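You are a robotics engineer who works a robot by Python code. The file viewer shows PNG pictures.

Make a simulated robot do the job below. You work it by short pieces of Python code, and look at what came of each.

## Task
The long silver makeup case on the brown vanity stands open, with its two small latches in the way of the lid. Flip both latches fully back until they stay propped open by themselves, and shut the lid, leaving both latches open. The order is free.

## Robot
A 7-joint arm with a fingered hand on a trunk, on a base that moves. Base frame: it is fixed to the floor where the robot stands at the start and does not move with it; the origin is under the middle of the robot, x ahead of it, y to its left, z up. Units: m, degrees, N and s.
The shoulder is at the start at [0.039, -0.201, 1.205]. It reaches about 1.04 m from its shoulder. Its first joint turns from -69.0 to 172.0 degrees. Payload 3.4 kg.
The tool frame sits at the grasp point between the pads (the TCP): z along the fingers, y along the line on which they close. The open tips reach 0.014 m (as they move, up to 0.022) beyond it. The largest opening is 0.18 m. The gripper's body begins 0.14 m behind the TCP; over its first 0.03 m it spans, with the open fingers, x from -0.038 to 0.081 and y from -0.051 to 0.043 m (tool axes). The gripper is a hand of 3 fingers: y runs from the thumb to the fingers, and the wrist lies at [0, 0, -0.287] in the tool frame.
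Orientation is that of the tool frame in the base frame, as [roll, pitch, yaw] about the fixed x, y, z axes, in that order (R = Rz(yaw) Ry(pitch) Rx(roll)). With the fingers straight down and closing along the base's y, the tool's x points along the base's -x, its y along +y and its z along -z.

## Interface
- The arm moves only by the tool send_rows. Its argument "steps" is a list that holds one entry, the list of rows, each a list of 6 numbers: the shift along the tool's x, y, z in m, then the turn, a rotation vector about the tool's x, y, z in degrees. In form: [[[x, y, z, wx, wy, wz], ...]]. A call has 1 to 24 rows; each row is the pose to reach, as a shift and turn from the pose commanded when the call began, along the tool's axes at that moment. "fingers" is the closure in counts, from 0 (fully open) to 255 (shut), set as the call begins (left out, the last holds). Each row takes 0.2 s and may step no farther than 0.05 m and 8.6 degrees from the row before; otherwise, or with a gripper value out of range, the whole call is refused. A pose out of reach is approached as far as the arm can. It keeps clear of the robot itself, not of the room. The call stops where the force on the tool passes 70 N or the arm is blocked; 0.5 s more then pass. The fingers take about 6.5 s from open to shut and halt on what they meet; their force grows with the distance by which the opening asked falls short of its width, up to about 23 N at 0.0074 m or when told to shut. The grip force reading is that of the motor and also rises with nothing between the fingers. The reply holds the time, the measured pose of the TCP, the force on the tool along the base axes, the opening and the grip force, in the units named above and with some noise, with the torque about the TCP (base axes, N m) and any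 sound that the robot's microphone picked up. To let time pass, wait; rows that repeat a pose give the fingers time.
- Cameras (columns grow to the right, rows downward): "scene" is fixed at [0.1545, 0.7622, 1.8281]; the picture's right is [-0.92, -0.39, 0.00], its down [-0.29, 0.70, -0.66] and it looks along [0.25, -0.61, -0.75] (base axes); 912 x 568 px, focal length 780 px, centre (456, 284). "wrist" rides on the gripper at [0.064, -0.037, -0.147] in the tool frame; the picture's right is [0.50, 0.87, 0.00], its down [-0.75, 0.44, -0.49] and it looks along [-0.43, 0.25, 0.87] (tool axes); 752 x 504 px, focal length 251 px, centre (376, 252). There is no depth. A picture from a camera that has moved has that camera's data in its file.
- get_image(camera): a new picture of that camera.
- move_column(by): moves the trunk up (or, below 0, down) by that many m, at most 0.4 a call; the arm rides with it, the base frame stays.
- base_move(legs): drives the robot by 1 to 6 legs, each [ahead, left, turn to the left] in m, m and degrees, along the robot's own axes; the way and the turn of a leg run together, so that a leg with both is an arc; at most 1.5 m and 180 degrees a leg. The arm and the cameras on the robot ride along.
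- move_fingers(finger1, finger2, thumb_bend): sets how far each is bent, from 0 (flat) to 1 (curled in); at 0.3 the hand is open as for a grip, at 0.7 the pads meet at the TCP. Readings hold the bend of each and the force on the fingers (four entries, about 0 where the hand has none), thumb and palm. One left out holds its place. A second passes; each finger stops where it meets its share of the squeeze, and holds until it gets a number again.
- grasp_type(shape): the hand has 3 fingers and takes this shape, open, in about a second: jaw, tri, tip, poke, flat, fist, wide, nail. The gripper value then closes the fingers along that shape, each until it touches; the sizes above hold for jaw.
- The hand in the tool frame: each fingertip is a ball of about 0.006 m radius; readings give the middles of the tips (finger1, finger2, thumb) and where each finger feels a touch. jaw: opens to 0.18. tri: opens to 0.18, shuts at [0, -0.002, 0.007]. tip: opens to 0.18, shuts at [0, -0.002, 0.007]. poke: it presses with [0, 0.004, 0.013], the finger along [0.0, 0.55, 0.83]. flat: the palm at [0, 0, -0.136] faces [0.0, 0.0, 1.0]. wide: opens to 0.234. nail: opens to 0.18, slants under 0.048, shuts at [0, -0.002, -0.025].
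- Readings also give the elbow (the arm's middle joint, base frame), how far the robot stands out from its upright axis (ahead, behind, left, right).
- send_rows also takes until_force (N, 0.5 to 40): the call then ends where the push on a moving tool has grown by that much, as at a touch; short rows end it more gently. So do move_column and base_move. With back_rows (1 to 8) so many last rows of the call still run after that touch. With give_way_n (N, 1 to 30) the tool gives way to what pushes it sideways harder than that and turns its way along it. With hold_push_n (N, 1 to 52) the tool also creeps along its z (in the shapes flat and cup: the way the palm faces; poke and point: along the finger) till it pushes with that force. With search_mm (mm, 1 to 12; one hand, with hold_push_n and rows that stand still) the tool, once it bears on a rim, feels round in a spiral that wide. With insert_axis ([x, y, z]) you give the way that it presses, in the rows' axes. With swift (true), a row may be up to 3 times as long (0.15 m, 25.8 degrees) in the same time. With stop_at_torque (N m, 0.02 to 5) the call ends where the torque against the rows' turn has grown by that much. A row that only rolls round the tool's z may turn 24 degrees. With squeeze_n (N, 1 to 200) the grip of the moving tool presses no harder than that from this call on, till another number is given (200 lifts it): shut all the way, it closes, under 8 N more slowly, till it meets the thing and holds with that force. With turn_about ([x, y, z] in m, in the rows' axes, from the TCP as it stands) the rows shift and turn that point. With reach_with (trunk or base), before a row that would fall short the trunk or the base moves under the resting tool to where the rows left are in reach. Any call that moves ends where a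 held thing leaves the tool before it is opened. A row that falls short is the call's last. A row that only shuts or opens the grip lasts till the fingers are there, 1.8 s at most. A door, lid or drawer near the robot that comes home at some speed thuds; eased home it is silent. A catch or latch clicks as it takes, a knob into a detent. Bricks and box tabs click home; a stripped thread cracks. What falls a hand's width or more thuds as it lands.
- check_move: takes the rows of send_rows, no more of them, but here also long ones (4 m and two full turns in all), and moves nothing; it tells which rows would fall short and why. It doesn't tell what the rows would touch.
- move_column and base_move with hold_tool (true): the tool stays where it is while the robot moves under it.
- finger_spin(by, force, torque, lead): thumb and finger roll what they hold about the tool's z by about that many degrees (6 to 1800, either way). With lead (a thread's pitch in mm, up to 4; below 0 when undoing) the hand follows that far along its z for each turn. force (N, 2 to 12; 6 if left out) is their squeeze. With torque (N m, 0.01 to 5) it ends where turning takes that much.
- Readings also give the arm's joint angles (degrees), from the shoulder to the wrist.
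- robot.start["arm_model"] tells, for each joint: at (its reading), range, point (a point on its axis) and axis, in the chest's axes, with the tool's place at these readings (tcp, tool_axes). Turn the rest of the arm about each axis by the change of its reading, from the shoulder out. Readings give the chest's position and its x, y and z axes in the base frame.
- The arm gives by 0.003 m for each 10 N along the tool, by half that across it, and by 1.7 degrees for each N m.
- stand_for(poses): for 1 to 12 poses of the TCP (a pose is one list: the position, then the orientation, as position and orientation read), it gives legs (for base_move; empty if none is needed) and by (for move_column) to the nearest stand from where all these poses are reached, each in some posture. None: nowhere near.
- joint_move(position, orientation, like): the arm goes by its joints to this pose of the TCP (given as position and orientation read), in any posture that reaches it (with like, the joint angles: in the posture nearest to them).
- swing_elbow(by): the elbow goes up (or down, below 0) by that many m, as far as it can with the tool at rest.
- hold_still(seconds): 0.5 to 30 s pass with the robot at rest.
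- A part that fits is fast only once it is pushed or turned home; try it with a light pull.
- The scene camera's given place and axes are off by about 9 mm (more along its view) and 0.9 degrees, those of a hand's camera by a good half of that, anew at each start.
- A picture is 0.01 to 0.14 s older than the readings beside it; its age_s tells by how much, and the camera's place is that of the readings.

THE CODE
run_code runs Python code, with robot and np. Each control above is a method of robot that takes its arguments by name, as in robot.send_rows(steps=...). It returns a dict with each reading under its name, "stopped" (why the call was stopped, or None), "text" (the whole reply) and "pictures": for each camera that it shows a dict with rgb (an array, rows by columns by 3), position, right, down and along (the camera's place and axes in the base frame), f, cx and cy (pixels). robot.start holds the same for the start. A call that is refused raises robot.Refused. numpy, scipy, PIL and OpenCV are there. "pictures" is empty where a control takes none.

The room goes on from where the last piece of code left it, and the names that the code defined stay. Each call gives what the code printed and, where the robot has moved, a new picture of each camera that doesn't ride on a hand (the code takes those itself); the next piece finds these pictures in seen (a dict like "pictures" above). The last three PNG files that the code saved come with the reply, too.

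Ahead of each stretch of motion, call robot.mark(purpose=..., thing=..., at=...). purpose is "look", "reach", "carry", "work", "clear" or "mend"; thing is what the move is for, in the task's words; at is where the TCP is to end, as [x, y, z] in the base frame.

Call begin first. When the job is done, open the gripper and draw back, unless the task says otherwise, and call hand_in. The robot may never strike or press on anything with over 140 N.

Request:
begin()

```text
The code runs in /workdir/runs/start0.
time: 0.0
position: [0.2733, 0.238, 1.1383]
orientation: [179.9, 0.0, -180.0]
force: [0.5, 0.1, 0.6]
torque: [0.01, 0.0, -0.02]
grip_width: 0.1801
grasp_force: 0.1
shape: jaw
bend: [0.3, 0.3, 0.3]
finger forces: [0.0, 0.0, 0.0, 0.0, 0.0, 0.1]
fingertips: [[0.0836, 0.0481, 0.0069], [-0.0827, 0.0475, 0.0075], [-0.0001, -0.0964, 0.0073]]
joint angles: [104.9, -14.0, -61.5, 107.6, 109.2, -110.5, 37.8]
elbow: [0.3948, -0.0823, 1.2925]
trunk travel left (down, up): [-0.312, 0.23]
robot x, y, heading: [0.0033, 0.0024, 0.3]
stands out: [0.473, 0.255, 0.295, 0.273]
chest position: [0.0214, -0.0011, 1.2058]
chest axes: [[0.9979, 0.0, -0.0647], [0.0, 1.0, 0.0005], [0.0647, -0.0005, 0.9979]]
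at 0 s; pictures: scene
```

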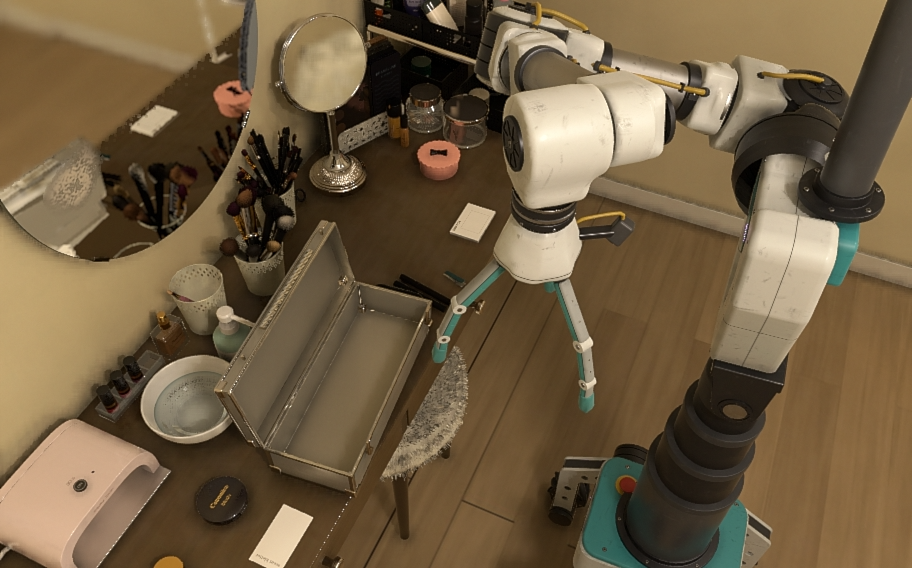

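```python
from PIL import Image
import cv2, json
print({k:v for k,v in robot.start.items() if k not in('pictures','text')})
s=robot.get_image(camera='scene'); w=robot.get_image(camera='wrist')
print(s.keys())
S0=s['pictures']['scene']; W0=w['pictures']['wrist']
for P in (S0,W0): print({k:v for k,v in P.items() if k!='rgb'})
def crop(P,box,k,name):
    im=Image.fromarray(np.asarray(P['rgb']).astype(np.uint8)).crop(box)
    im=im.resize((im.width*k,im.height*k),Image.BICUBIC); im.save(name)
crop(S0,(190,200,490,520),4,'a.png')
crop(W0,(0,0,752,504),2,'b.png')
```

```text
{'stopped': None, 'time': 0.0, 'position': [0.2733, 0.238, 1.1383], 'orientation': [179.9, 0.0, -180.0], 'force': [0.5, 0.1, 0.6], 'torque': [0.01, 0.0, -0.02], 'grip_width': 0.1801, 'grasp_force': 0.1, 'shape': 'jaw', 'bend': [0.3, 0.3, 0.3], 'finger forces': [0.0, 0.0, 0.0, 0.0, 0.0, 0.1], 'fingertips': [[0.0836, 0.0481, 0.0069], [-0.0827, 0.0475, 0.0075], [-0.0001, -0.0964, 0.0073]], 'joint angles': [104.9, -14.0, -61.5, 107.6, 109.2, -110.5, 37.8], 'elbow': [0.3948, -0.0823, 1.2925], 'trunk travel left (down, up)': [-0.312, 0.23], 'robot x, y, heading': [0.0033, 0.0024, 0.3], 'stands out': [0.473, 0.255, 0.295, 0.273], 'chest position': [0.0214, -0.0011, 1.2058], 'chest axes': [[0.9979, 0.0, -0.0647], [0.0, 1.0, 0.0005], [0.0647, -0.0005, 0.9979]], 'arm_model': {'at': [104.85, -13.98, -61.51, 107.61, 109.2, -110.49, 37.81], 'range': [[-66.0, 170.0], [-23.0, 147.0], [-147.0, 147.0], [2.0, 144.0], [-164.0, 164.0], [-115.0, 115.0], [-172.0, 172.0]], 'point': [[0.0166, -0.1254, 0.0005], [0.0166, -0.2003, 0.0005], [0.1248, -0.1724, 0.0295], [0.3667, -0.0799, 0.1102], [0.3244, 0.0199, 0.1571], [0.2325, 0.2393, 0.2355], [0.2362, 0.2393, 0.1807]], 'axis': [[0.0, -1.0, 0.0005], [0.259, -0.0005, -0.9659], [0.9373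, 0.2417, 0.2512], [-0.1164, -0.4624, 0.879], [-0.5968, 0.74, 0.3102], [0.788, 0.6133, 0.0529], [0.0673, -0.0004, -0.9977]], 'slides': [False, False, False, False, False, False, False], 'tcp': [0.2518, 0.2392, -0.051], 'tool_axes': [[-0.9977, -0.0004, -0.0673], [-0.0004, 1.0, -0.0005], [0.0673, -0.0004, -0.9977]]}}
dict_keys(['stopped', 'text', 'taken', 'pictures'])
{'position': array([0.1545, 0.7622, 1.8281]), 'right': array([-0.9224, -0.3863,  0.    ]), 'down': array([-0.2914,  0.6959, -0.6564]), 'along': array([ 0.2535, -0.6054, -0.7545]), 'f': 780.3, 'cx': 456.0, 'cy': 284.0, 'age_s': 0.033}
{'position': array([0.2095, 0.2003, 1.2836]), 'right': array([-4.999e-01,  8.661e-01,  3.000e-04]), 'down': array([0.7536, 0.4348, 0.4929]), 'along': array([ 0.4267,  0.2467, -0.8701]), 'f': 250.7, 'cx': 376.0, 'cy': 252.0, 'age_s': 0.048}
at 0 s; pictures: a.png, b.png
```

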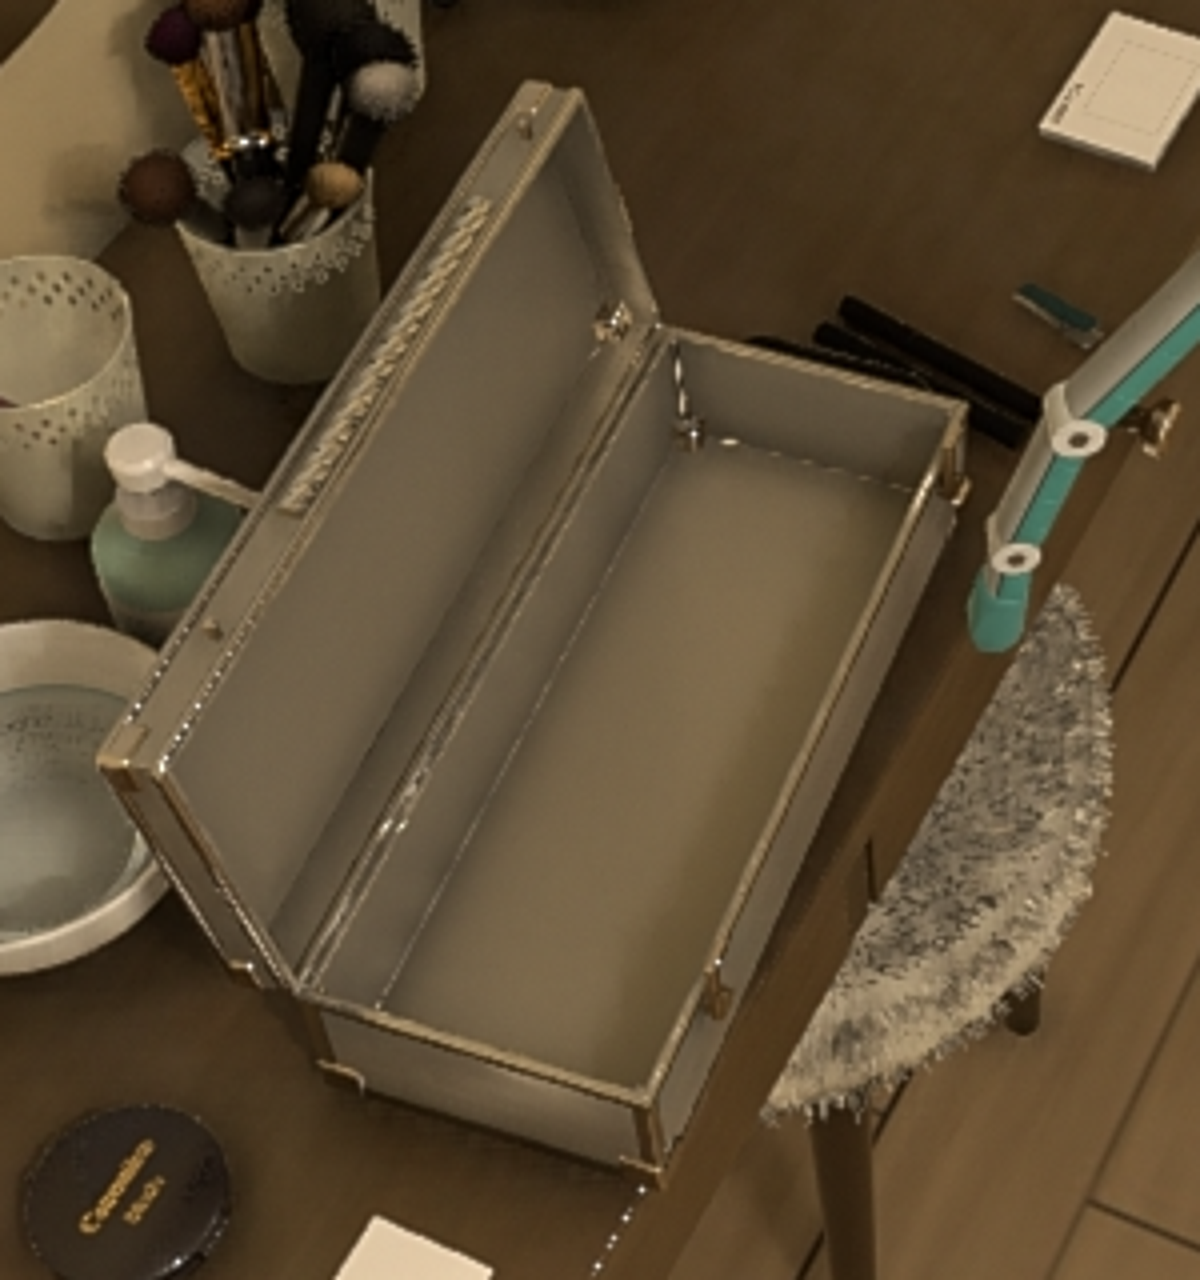

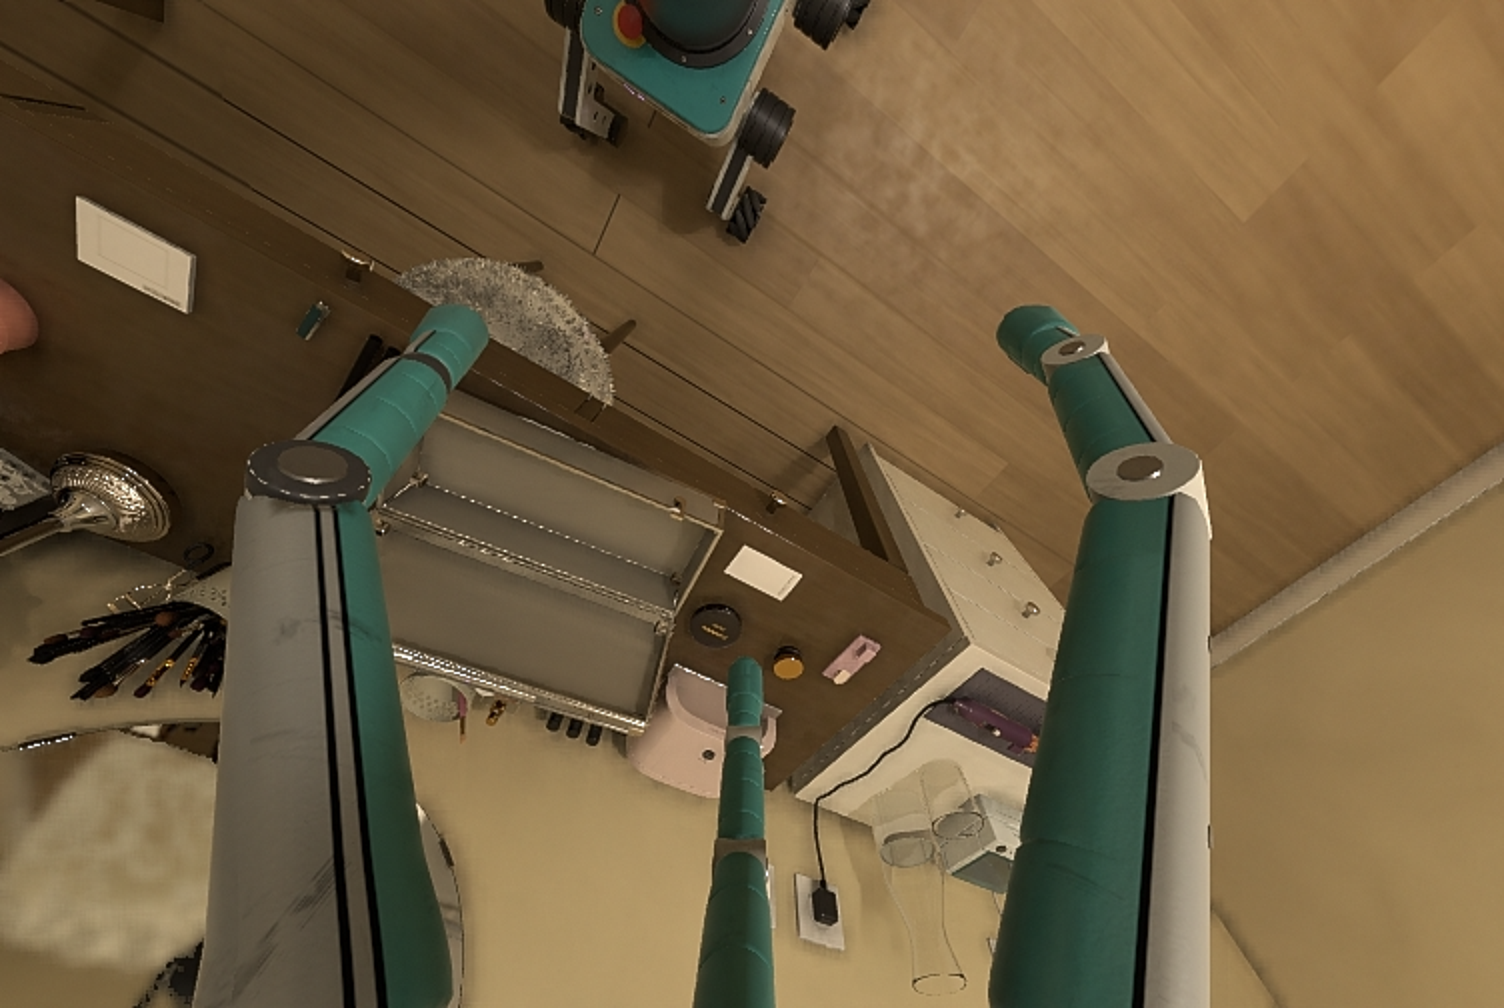

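```python
def avg(cam,n=8):
    Ps=[robot.get_image(camera=cam)['pictures'][cam] for _ in range(n)]
    P=dict(Ps[-1]); P['rgb']=np.mean([np.asarray(p['rgb'],float) for p in Ps],0)
    for k in('position','right','down','along'): P[k]=np.mean([p[k] for p in Ps],0)
    return P
S0=avg('scene'); W0=avg('wrist')
from PIL import ImageDraw
def crop(P,box,k,name=None,gain=1.4,grid=10,pts=None):
    a=np.clip(np.asarray(P['rgb'],float)*gain,0,255).astype(np.uint8)
    im=Image.fromarray(a).crop(box)
    im=im.resize((im.width*k,im.height*k),Image.BICUBIC)
    d=ImageDraw.Draw(im)
    if grid:
        for x in range((box[0]//grid+1)*grid,box[2],grid):
            X=(x-box[0])*k; d.line([(X,0),(X,8)],fill=(0,255,255)); d.text((X+2,8),str(x),fill=(0,255,255))
        for y in range((box[1]//grid+1)*grid,box[3],grid):
            Y=(y-box[1])*k; d.line([(0,Y),(8,Y)],fill=(0,255,255)); d.text((10,Y-4),str(y),fill=(0,255,255))
    if pts is not None:
        for p in pts:
            u,v=proj(P,p); X=(u-box[0])*k; Y=(v-box[1])*k
            d.ellipse([X-3,Y-3,X+3,Y+3],outline=(255,0,0))
    if name: im.save(name)
    return im
def ray(P,u,v):
    d=P['along']+P['right']*(u-P['cx'])/P['f']+P['down']*(v-P['cy'])/P['f']
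    return np.array(P['position']),d/np.linalg.norm(d)
def proj(P,p):
    q=np.array(p)-P['position']; z=q@P['along']
    return np.array([P['cx']+P['f']*(q@P['right'])/z,P['cy']+P['f']*(q@P['down'])/z])
def tri(*obs):
    A=np.zeros((3,3));b=np.zeros(3);R=[]
    for P,u,v in obs:
        o,d=ray(P,u,v);M=np.eye(3)-np.outer(d,d);A+=M;b+=M@o;R.append((o,M))
    p=np.linalg.solve(A,b)
    return p.round(4),[round(float(np.linalg.norm(M@(p-o))),4) for o,M in R]
def onz(P,u,v,z):
    o,d=ray(P,u,v); return o+d*(z-o[2])/d[2]
crop(S0,(330,410,410,500),12,'a.png')
crop(S0,(390,280,470,350),12,'b.png')
crop(W0,(290,220,380,310),11,'c.png')
```

```text
at 0 s; pictures: a.png, b.png, c.png
```

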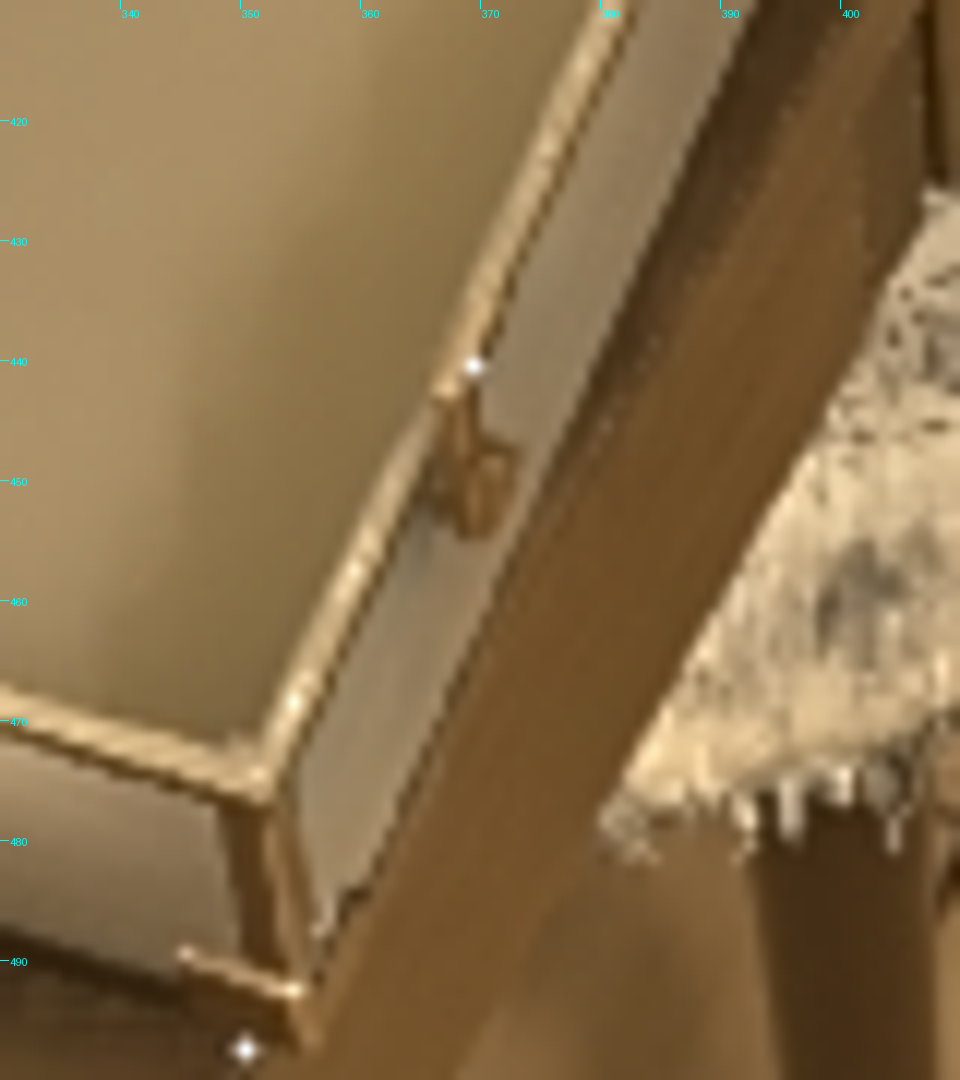

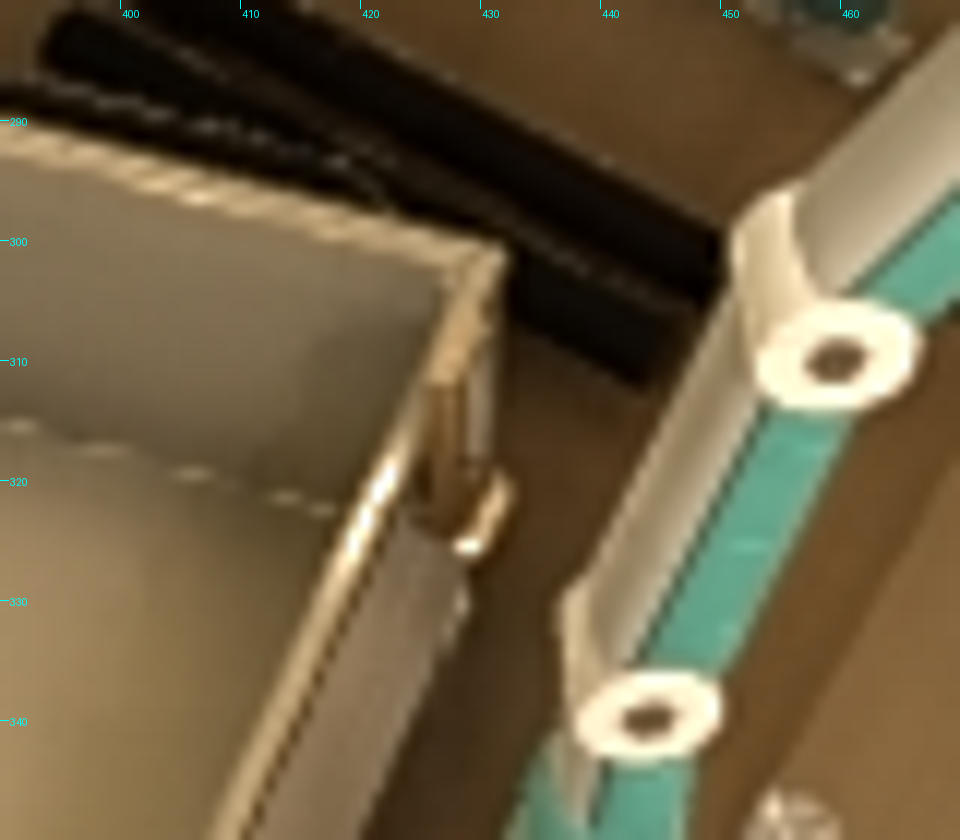

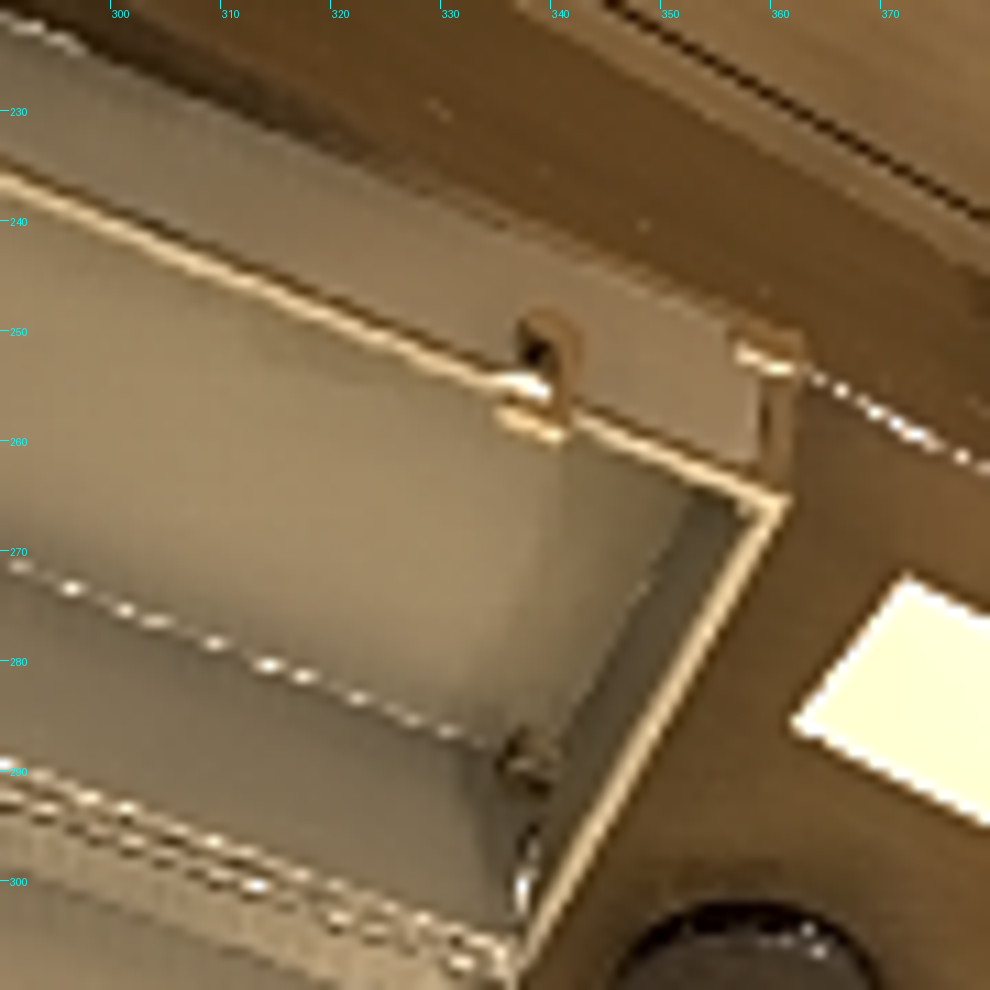

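```python
crop(S0,(200,350,380,568),6,'a.png')
crop(S0,(290,190,510,350),6,'b.png')
crop(W0,(170,170,450,390),5,'c.png')
```

```text
at 0 s; pictures: a.png, b.png, c.png
```

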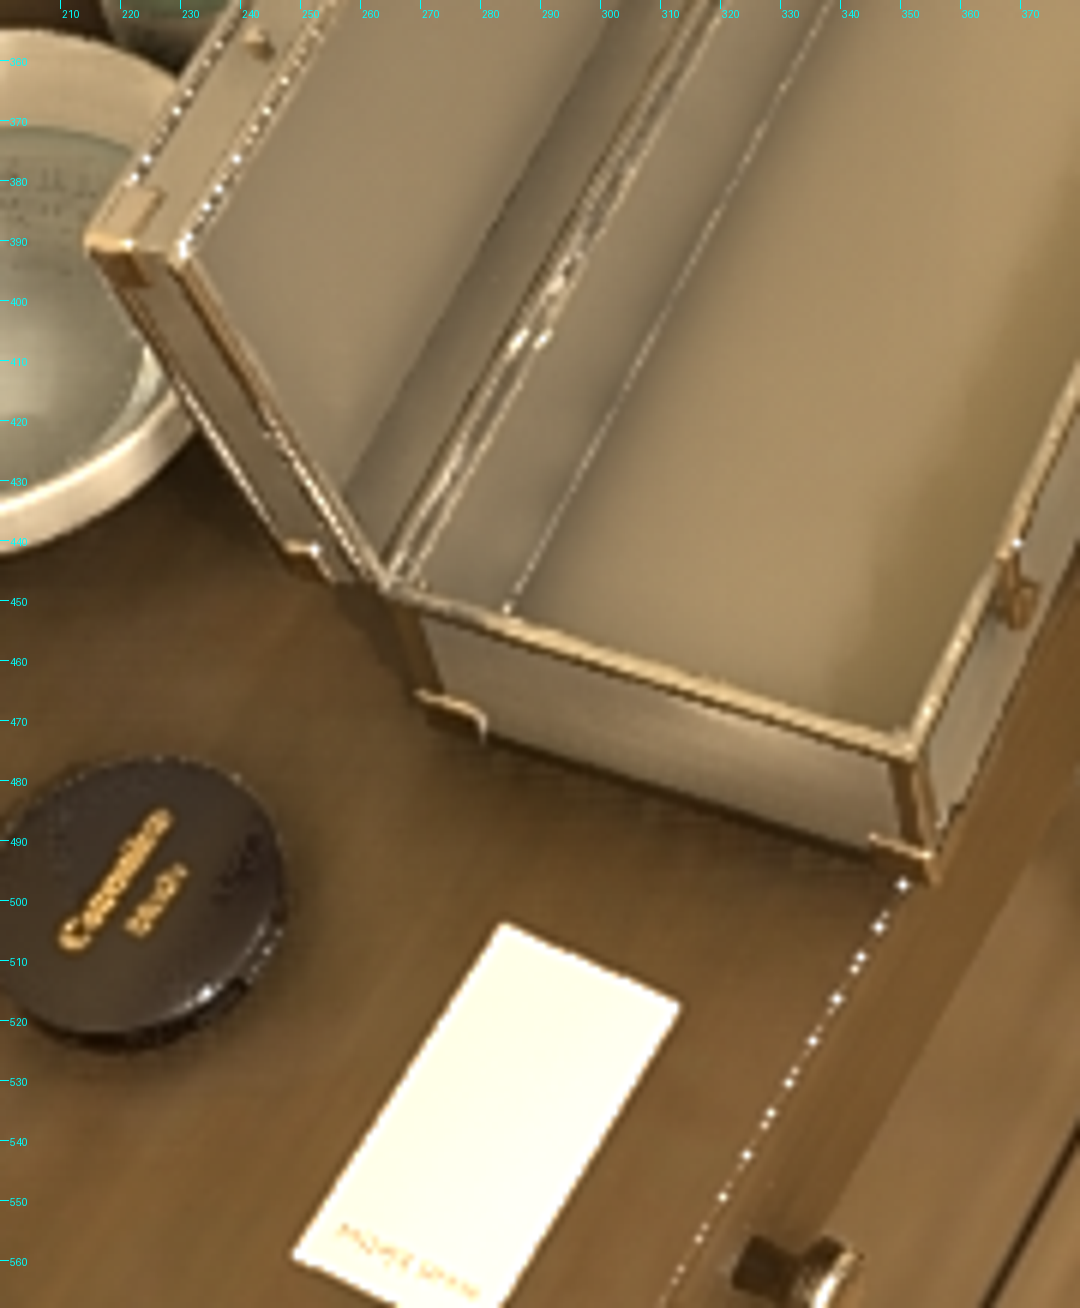

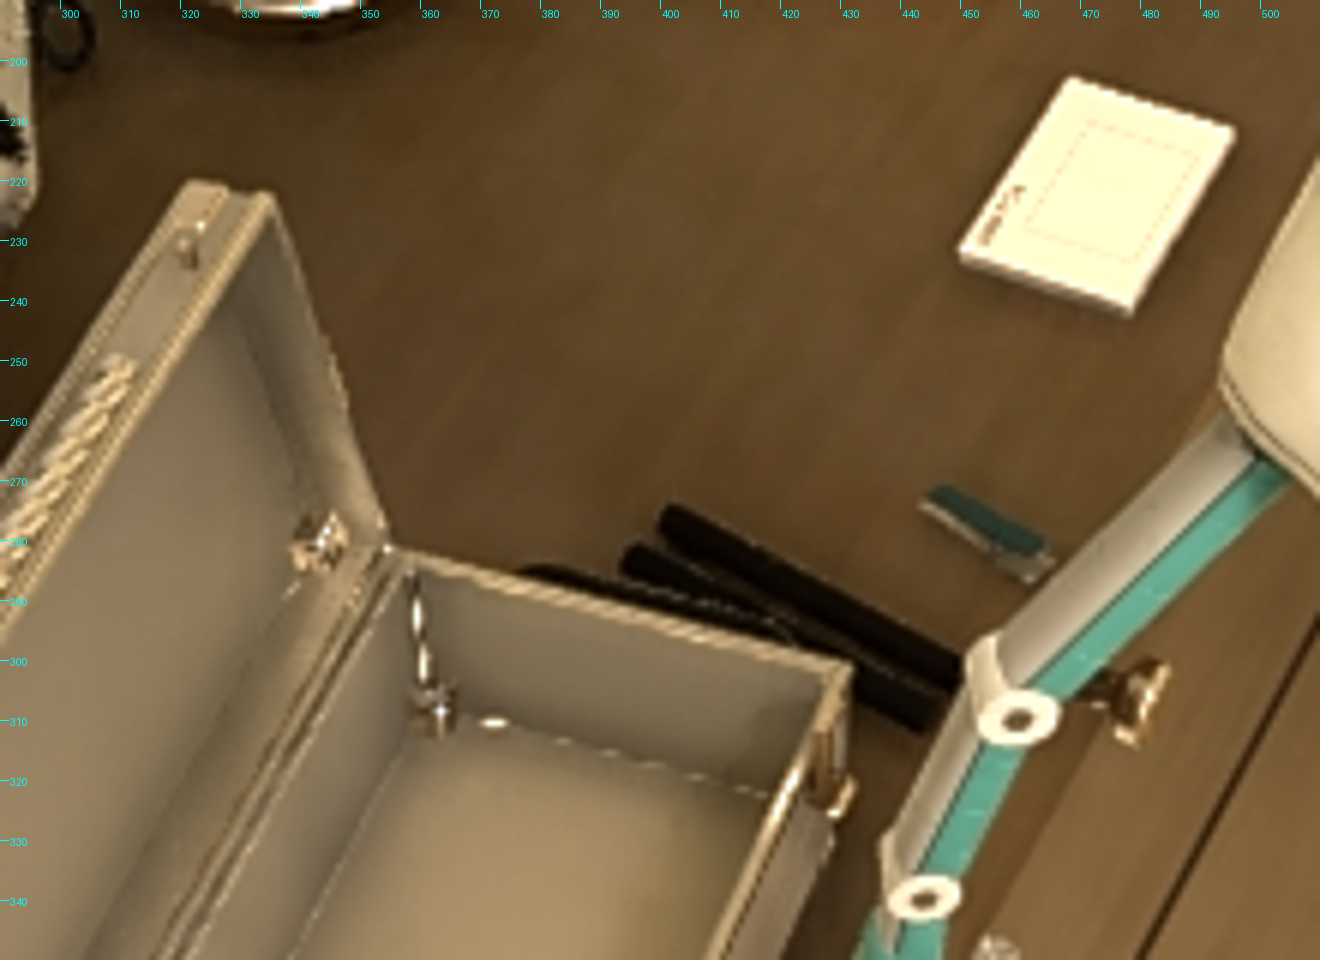

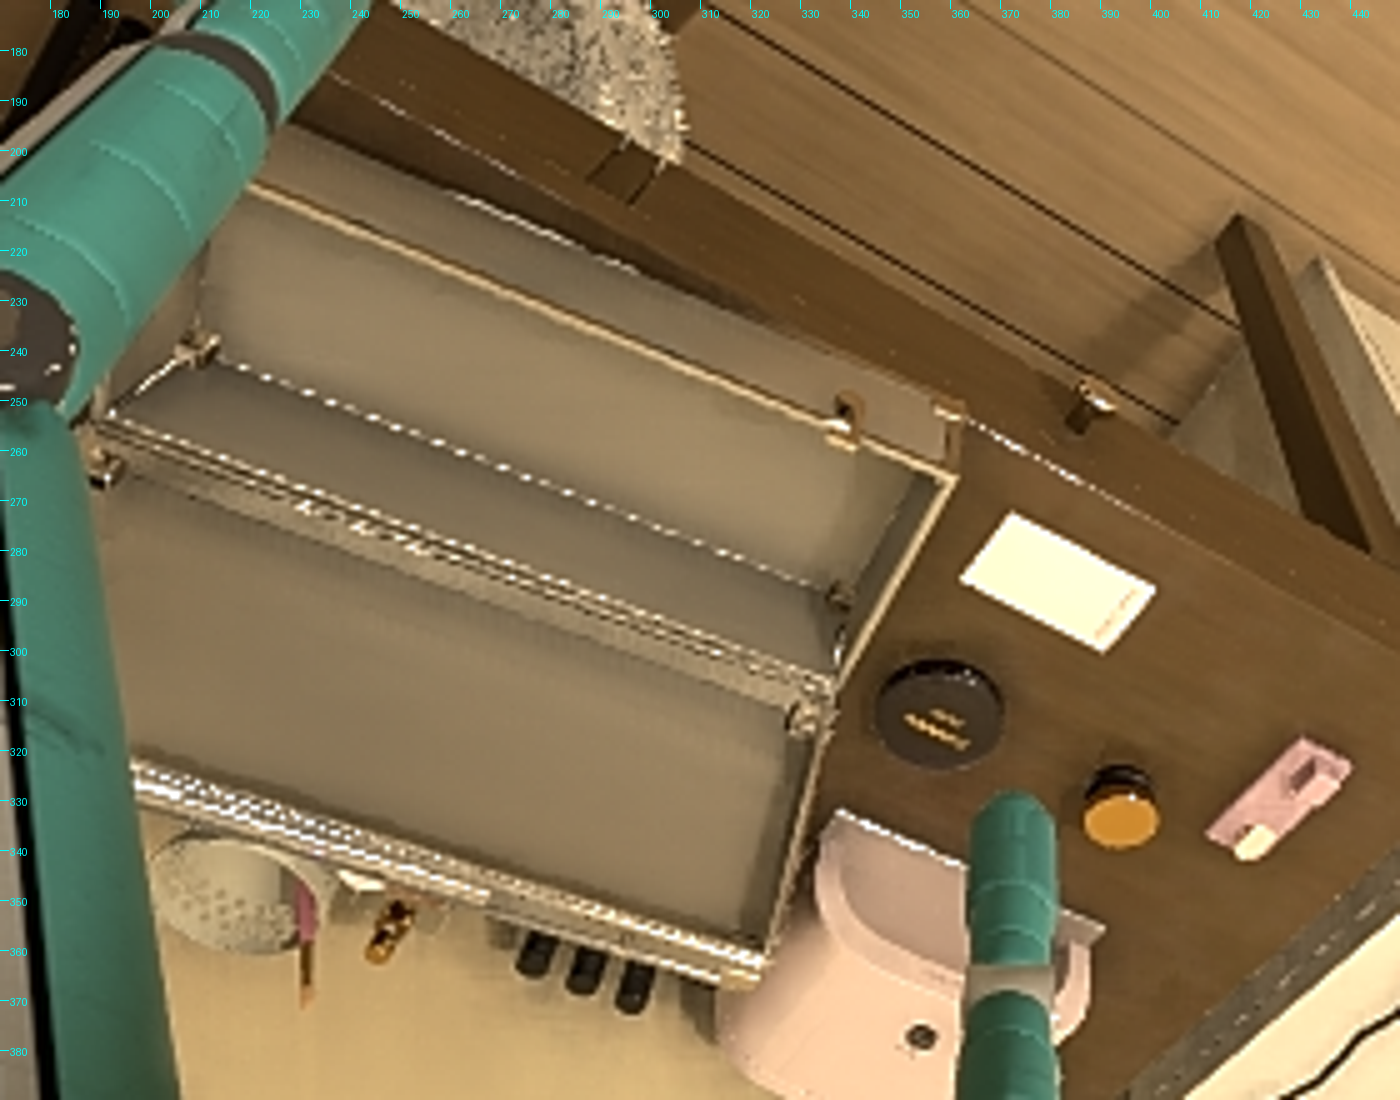

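```python
corr={
'rimFL':((351.8,475.2),(360.6,265.6)),
'rimBL':((264.8,447.5),(336.6,308.5)),
'lidFL':((230.5,392),(323,362.5)),
'lidFLtop':((214.5,390),(321.5,367.3)),
'rimBR':((354.5,281.5),(189,254)),
'card1':((283.7,503.5),(361.8,285.5)),
'card2':((313.5,517.3),(372.4,272.2)),
'card3':((248.5,559),(390.5,300.3)),
'blush':((221,497.5),(358,314)),
'latchLtop':((368.3,441.3),(338.2,258.5)),
'botFL':((355.5,497),(362.5,250.5)),
'inBR':((362.5,308.5),(209.5,240)),
'button':((80,486),(354.2,377.2)),
'pad1':((449.8,231.5),(94,156)),
'pad2':((468.5,202.7),(39,129)),
'pad3':((495.8,211.5),(38.5,98.5)),
'pad4':((478.5,240.5),(97,128)),
}
T={}
for k,(a,b) in corr.items():
    T[k]=tri((S0,*a),(W0,*b)); print(k,T[k])
z=T['rimFL'][0][2]
print('rimFR',onz(S0,431,301.5,z))
print('latchR top',onz(S0,427.5,310,T['latchLtop'][0][2]))
print('lidFR',onz(S0,334.5,222.5,T['lidFL'][0][2]))
from scipy.spatial.transform import Rotation as Rot
def pose(r): return np.array(r['position']),Rot.from_euler('xyz',r['orientation'],degrees=True).as_matrix()
p,R=pose(robot.start)
for t in robot.start['fingertips']:
    q=p+R@np.array(t); print(q,proj(S0,q),proj(W0,q))
tips=[p+R@np.array(t) for t in robot.start['fingertips']]
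crop(S0,(410,300,620,430),6,'a.png',pts=tips)
crop(W0,(180,130,570,380),4,'b.png',pts=tips)
```

```text
rimFL (array([0.5009, 0.3274, 0.79  ]), [0.0002, 0.0002])
rimBL (array([0.6435, 0.3363, 0.7918]), [0.0029, 0.0029])
lidFL (array([0.666 , 0.3383, 0.9341]), [0.0045, 0.0045])
lidFLtop (array([0.689 , 0.3431, 0.9303]), [0.0033, 0.0033])
rimBR (array([ 0.6886, -0.0329,  0.7626]), [0.0052, 0.0052])
card1 (array([0.5976, 0.3794, 0.7208]), [0.0007, 0.0007])
card2 (array([0.5438, 0.3822, 0.7225]), [0.0001, 0.0001])
card3 (array([0.5984, 0.474 , 0.7265]), [0.0012, 0.0012])
blush (array([0.682 , 0.4134, 0.738 ]), [0.0006, 0.0006])
latchLtop (array([0.5019, 0.2726, 0.8002]), [0.0015, 0.0015])
botFL (array([0.5015, 0.328 , 0.7182]), [0.001, 0.001])
inBR (array([ 0.6732, -0.0222,  0.7038]), [0.0049, 0.0049])
button (array([0.8449, 0.4958, 0.8102]), [0.0048, 0.0048])
pad1 (array([ 0.6226, -0.3234,  0.6514]), [0.0077, 0.0077])
pad2 (array([ 0.617, -0.423,  0.655]), [0.0111, 0.0111])
pad3 (array([ 0.5567, -0.4355,  0.6394]), [0.011, 0.011])
pad4 (array([ 0.5622, -0.3366,  0.6329]), [0.006, 0.006])
rimFR [ 0.52767318 -0.01705013  0.79      ]
latchR top [0.5218785  0.01004349 0.8002    ]
lidFR [ 0.68890795 -0.00119442  0.9341    ]
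[0.1897     0.28611197 1.13148396] [599.63161748 393.72351862] [521.45660957 161.12521864]
[0.356      0.28551302 1.13088291] [454.45022951 344.57840752] [376.60450526 335.61438195]
[0.2734     0.14161289 1.13083176] [564.89766817 276.60909402] [233.50927954 161.39463551]
at 0 s; pictures: a.png, b.png
```

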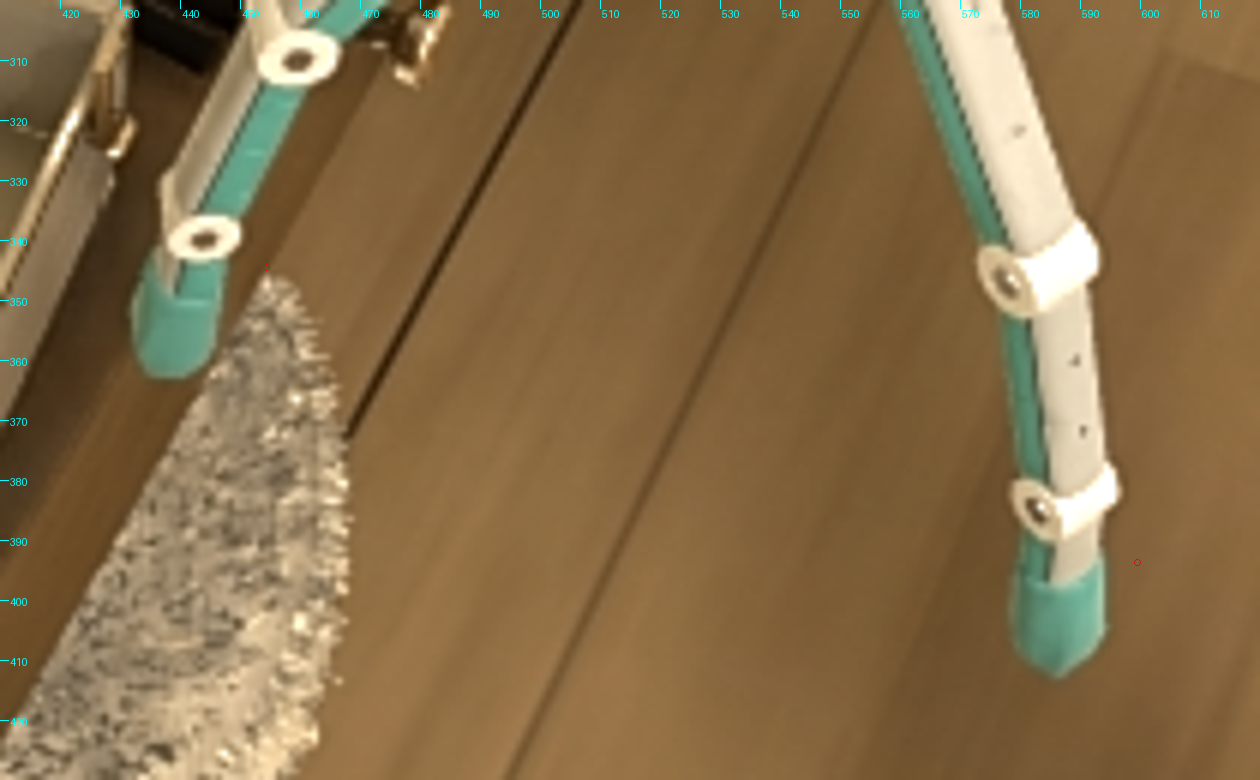

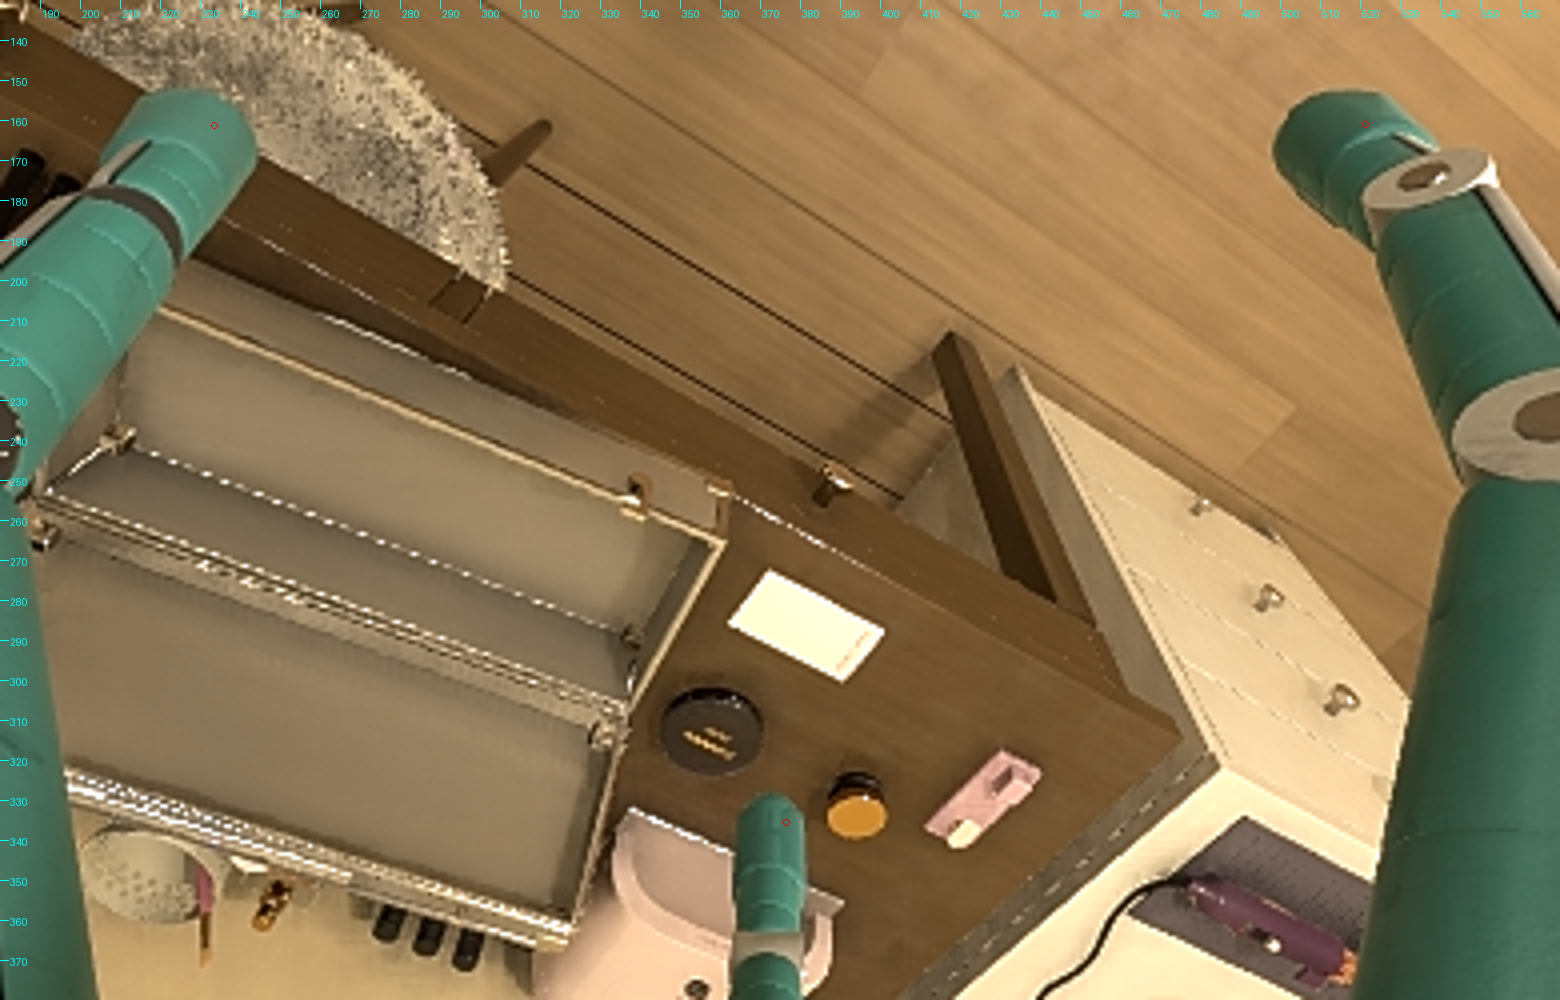

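```python
cmd_p,cmd_R=pose(robot.start)
cmd_R=np.diag([-1.,1,-1])
def brief(r):
    print({k:r.get(k) for k in('stopped','time','position','orientation','force','torque','grip_width','bend','finger forces','fingertips','joint angles')})
    ex={k:v for k,v in r.items() if k not in robot.start and k not in('text','pictures')}
    if ex: print('extra',ex)
def rows_for(poses):
    return [list(map(float,np.r_[cmd_R.T@(np.array(p)-cmd_p),Rot.from_matrix(cmd_R.T@R).as_rotvec(degrees=True)])) for p,R in poses]
def send(poses,**kw):
    global cmd_p,cmd_R,last
    r=robot.send_rows(steps=[rows_for(poses)],**kw); last=r
    if r['stopped']: cmd_p,cmd_R=pose(r)
    else: cmd_p,cmd_R=np.array(poses[-1][0],float),poses[-1][1]
    return r
def line(p1,R1=None,n=None,p0=None,R0=None,step=0.035,ang=6.5,ease=True):
    p0=cmd_p if p0 is None else np.array(p0); R0=cmd_R if R0 is None else R0
    R1=R0 if R1 is None else R1; p1=np.array(p1,float)
    rv=Rot.from_matrix(R0.T@R1).as_rotvec()
    if n is None: n=max(1,int(np.ceil(max(np.linalg.norm(p1-p0)/step,np.degrees(np.linalg.norm(rv))/ang))))
    out=[]
    for i in range(1,n+1):
        t=i/n
        if ease: t=0.5*t+0.5*(3*t*t-2*t**3)
        out.append((p0+(p1-p0)*t,R0@Rot.from_rotvec(rv*t).as_matrix()))
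    return out
Rz=lambda a:Rot.from_euler('z',a,degrees=True).as_matrix()
Ry=lambda a:Rot.from_euler('y',a,degrees=True).as_matrix()
Rx=lambda a:Rot.from_euler('x',a,degrees=True).as_matrix()
Rd=np.diag([-1.,1,-1])
for tgt in ([0.5,0.272,0.80],[0.47,0.272,0.76],[0.52,0.01,0.80],[0.49,0.01,0.76]):
    c=robot.check_move(steps=[rows_for([(tgt,Rz(4.5)@Rd)])]); print(tgt,c['text'])
robot.mark(purpose='reach',thing='left latch of the makeup case',at=[0.51,0.272,0.81])
r=robot.grasp_type(shape='poke'); brief(r)
W0b=avg('wrist'); S0b=avg('scene'); r0b=r
crop(W0b,(0,0,752,504),2,'a.png',grid=50)
```

```text
[0.5, 0.272, 0.8] every row is in reach
fingertips at the last pose, as now bent (base frame): [[0.412, 0.314, 0.793], [0.578, 0.327, 0.793], [0.507, 0.177, 0.793]]
[0.47, 0.272, 0.76] every row is in reach
fingertips at the last pose, as now bent (base frame): [[0.382, 0.314, 0.753], [0.548, 0.327, 0.753], [0.477, 0.177, 0.753]]
[0.52, 0.01, 0.8] every row is in reach
fingertips at the last pose, as now bent (base frame): [[0.433, 0.052, 0.793], [0.598, 0.065, 0.793], [0.527, -0.085, 0.793]]
[0.49, 0.01, 0.76] every row is in reach
fingertips at the last pose, as now bent (base frame): [[0.403, 0.052, 0.753], [0.568, 0.065, 0.753], [0.497, -0.085, 0.753]]
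{'stopped': None, 'time': 1.6, 'position': [0.2731, 0.2379, 1.1386], 'orientation': [179.8, -0.1, -180.0], 'force': [-0.6, 0.0, -0.9], 'torque': [-0.02, 0.02, -0.04], 'grip_width': 0.0, 'bend': [0.74, 0.74, 0.7], 'finger forces': [0.1, 0.0, 0.0, 0.0, 0.0, 0.1], 'fingertips': [[0.0125, 0.0068, -0.0404], [-0.0124, 0.0069, -0.0409], [-0.0003, 0.0031, 0.0063]], 'joint angles': [104.8, -14.0, -61.4, 107.6, 109.2, -110.5, 37.8]}
at 2 s; pictures: scene, a.png
```

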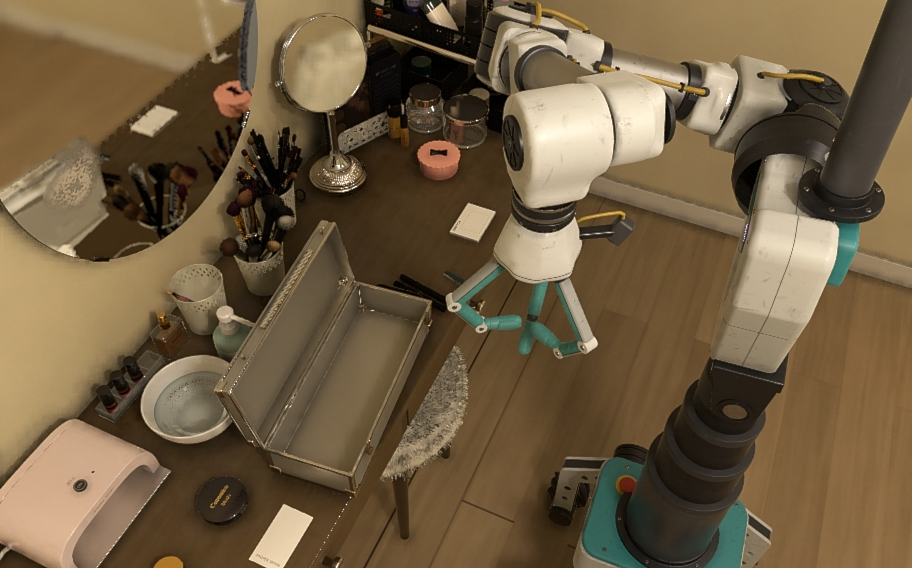

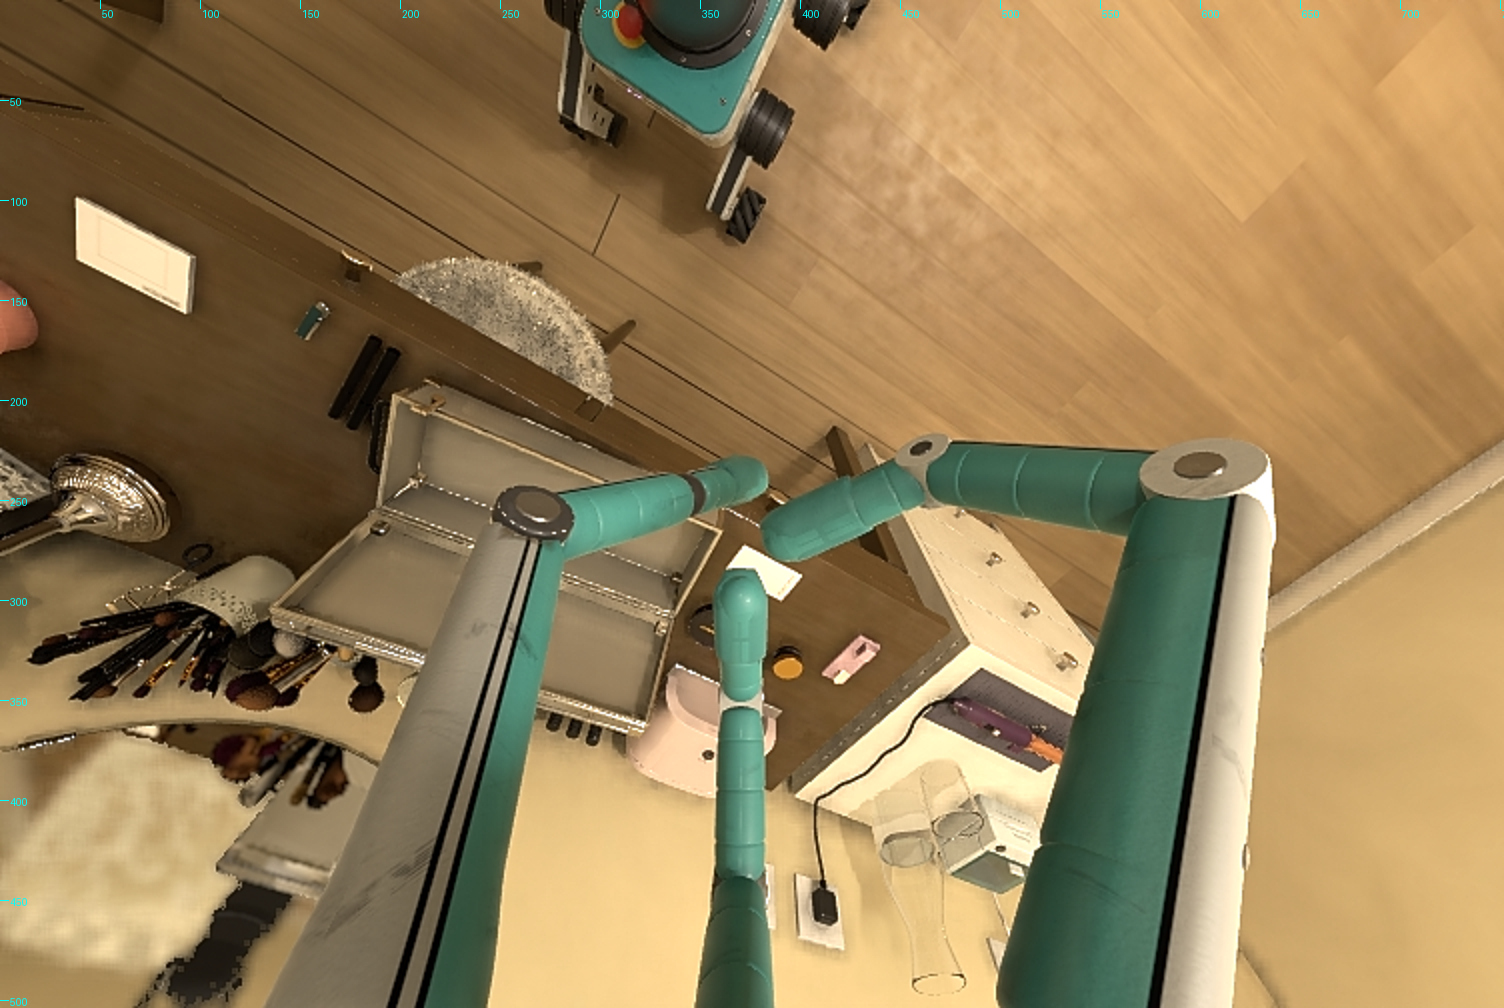

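```python
Rw=Rz(4.5)@Rd
robot.mark(purpose='reach',thing='left latch of the makeup case',at=[0.478,0.272,0.85])
r=send(line([0.478,0.272,0.85],Rw)); brief(r)
r1=r; W1=avg('wrist'); S1=avg('scene')
crop(W1,(0,0,752,504),2,'a.png',grid=50)
u,v=proj(W1,[0.502,0.2726,0.79]).astype(int)
crop(W1,(u-60,v-50,u+60,v+50),10,'b.png')
```

```text
{'stopped': None, 'time': 4.5, 'position': [0.4772, 0.2745, 0.8517], 'orientation': [179.7, 0.0, -175.2], 'force': [-1.9, 3.2, 6.9], 'torque': [0.12, 0.04, 0.03], 'grip_width': 0.0, 'bend': [0.74, 0.74, 0.71], 'finger forces': [0.0, 0.0, 0.0, 0.0, 7.9, 0.1], 'fingertips': [[0.014, 0.007, -0.0456], [-0.0144, 0.0083, -0.0469], [0.0003, 0.0075, 0.0046]], 'joint angles': [89.5, -12.4, -95.4, 82.2, 86.5, -84.7, 0.2]}
extra {'touch': [None, None, [0.0032, 0.0072, 0.0111]], "joints allow a turn about the tool's z of": [170.0, -170.0]}
at 4 s; pictures: scene, a.png, b.png
```

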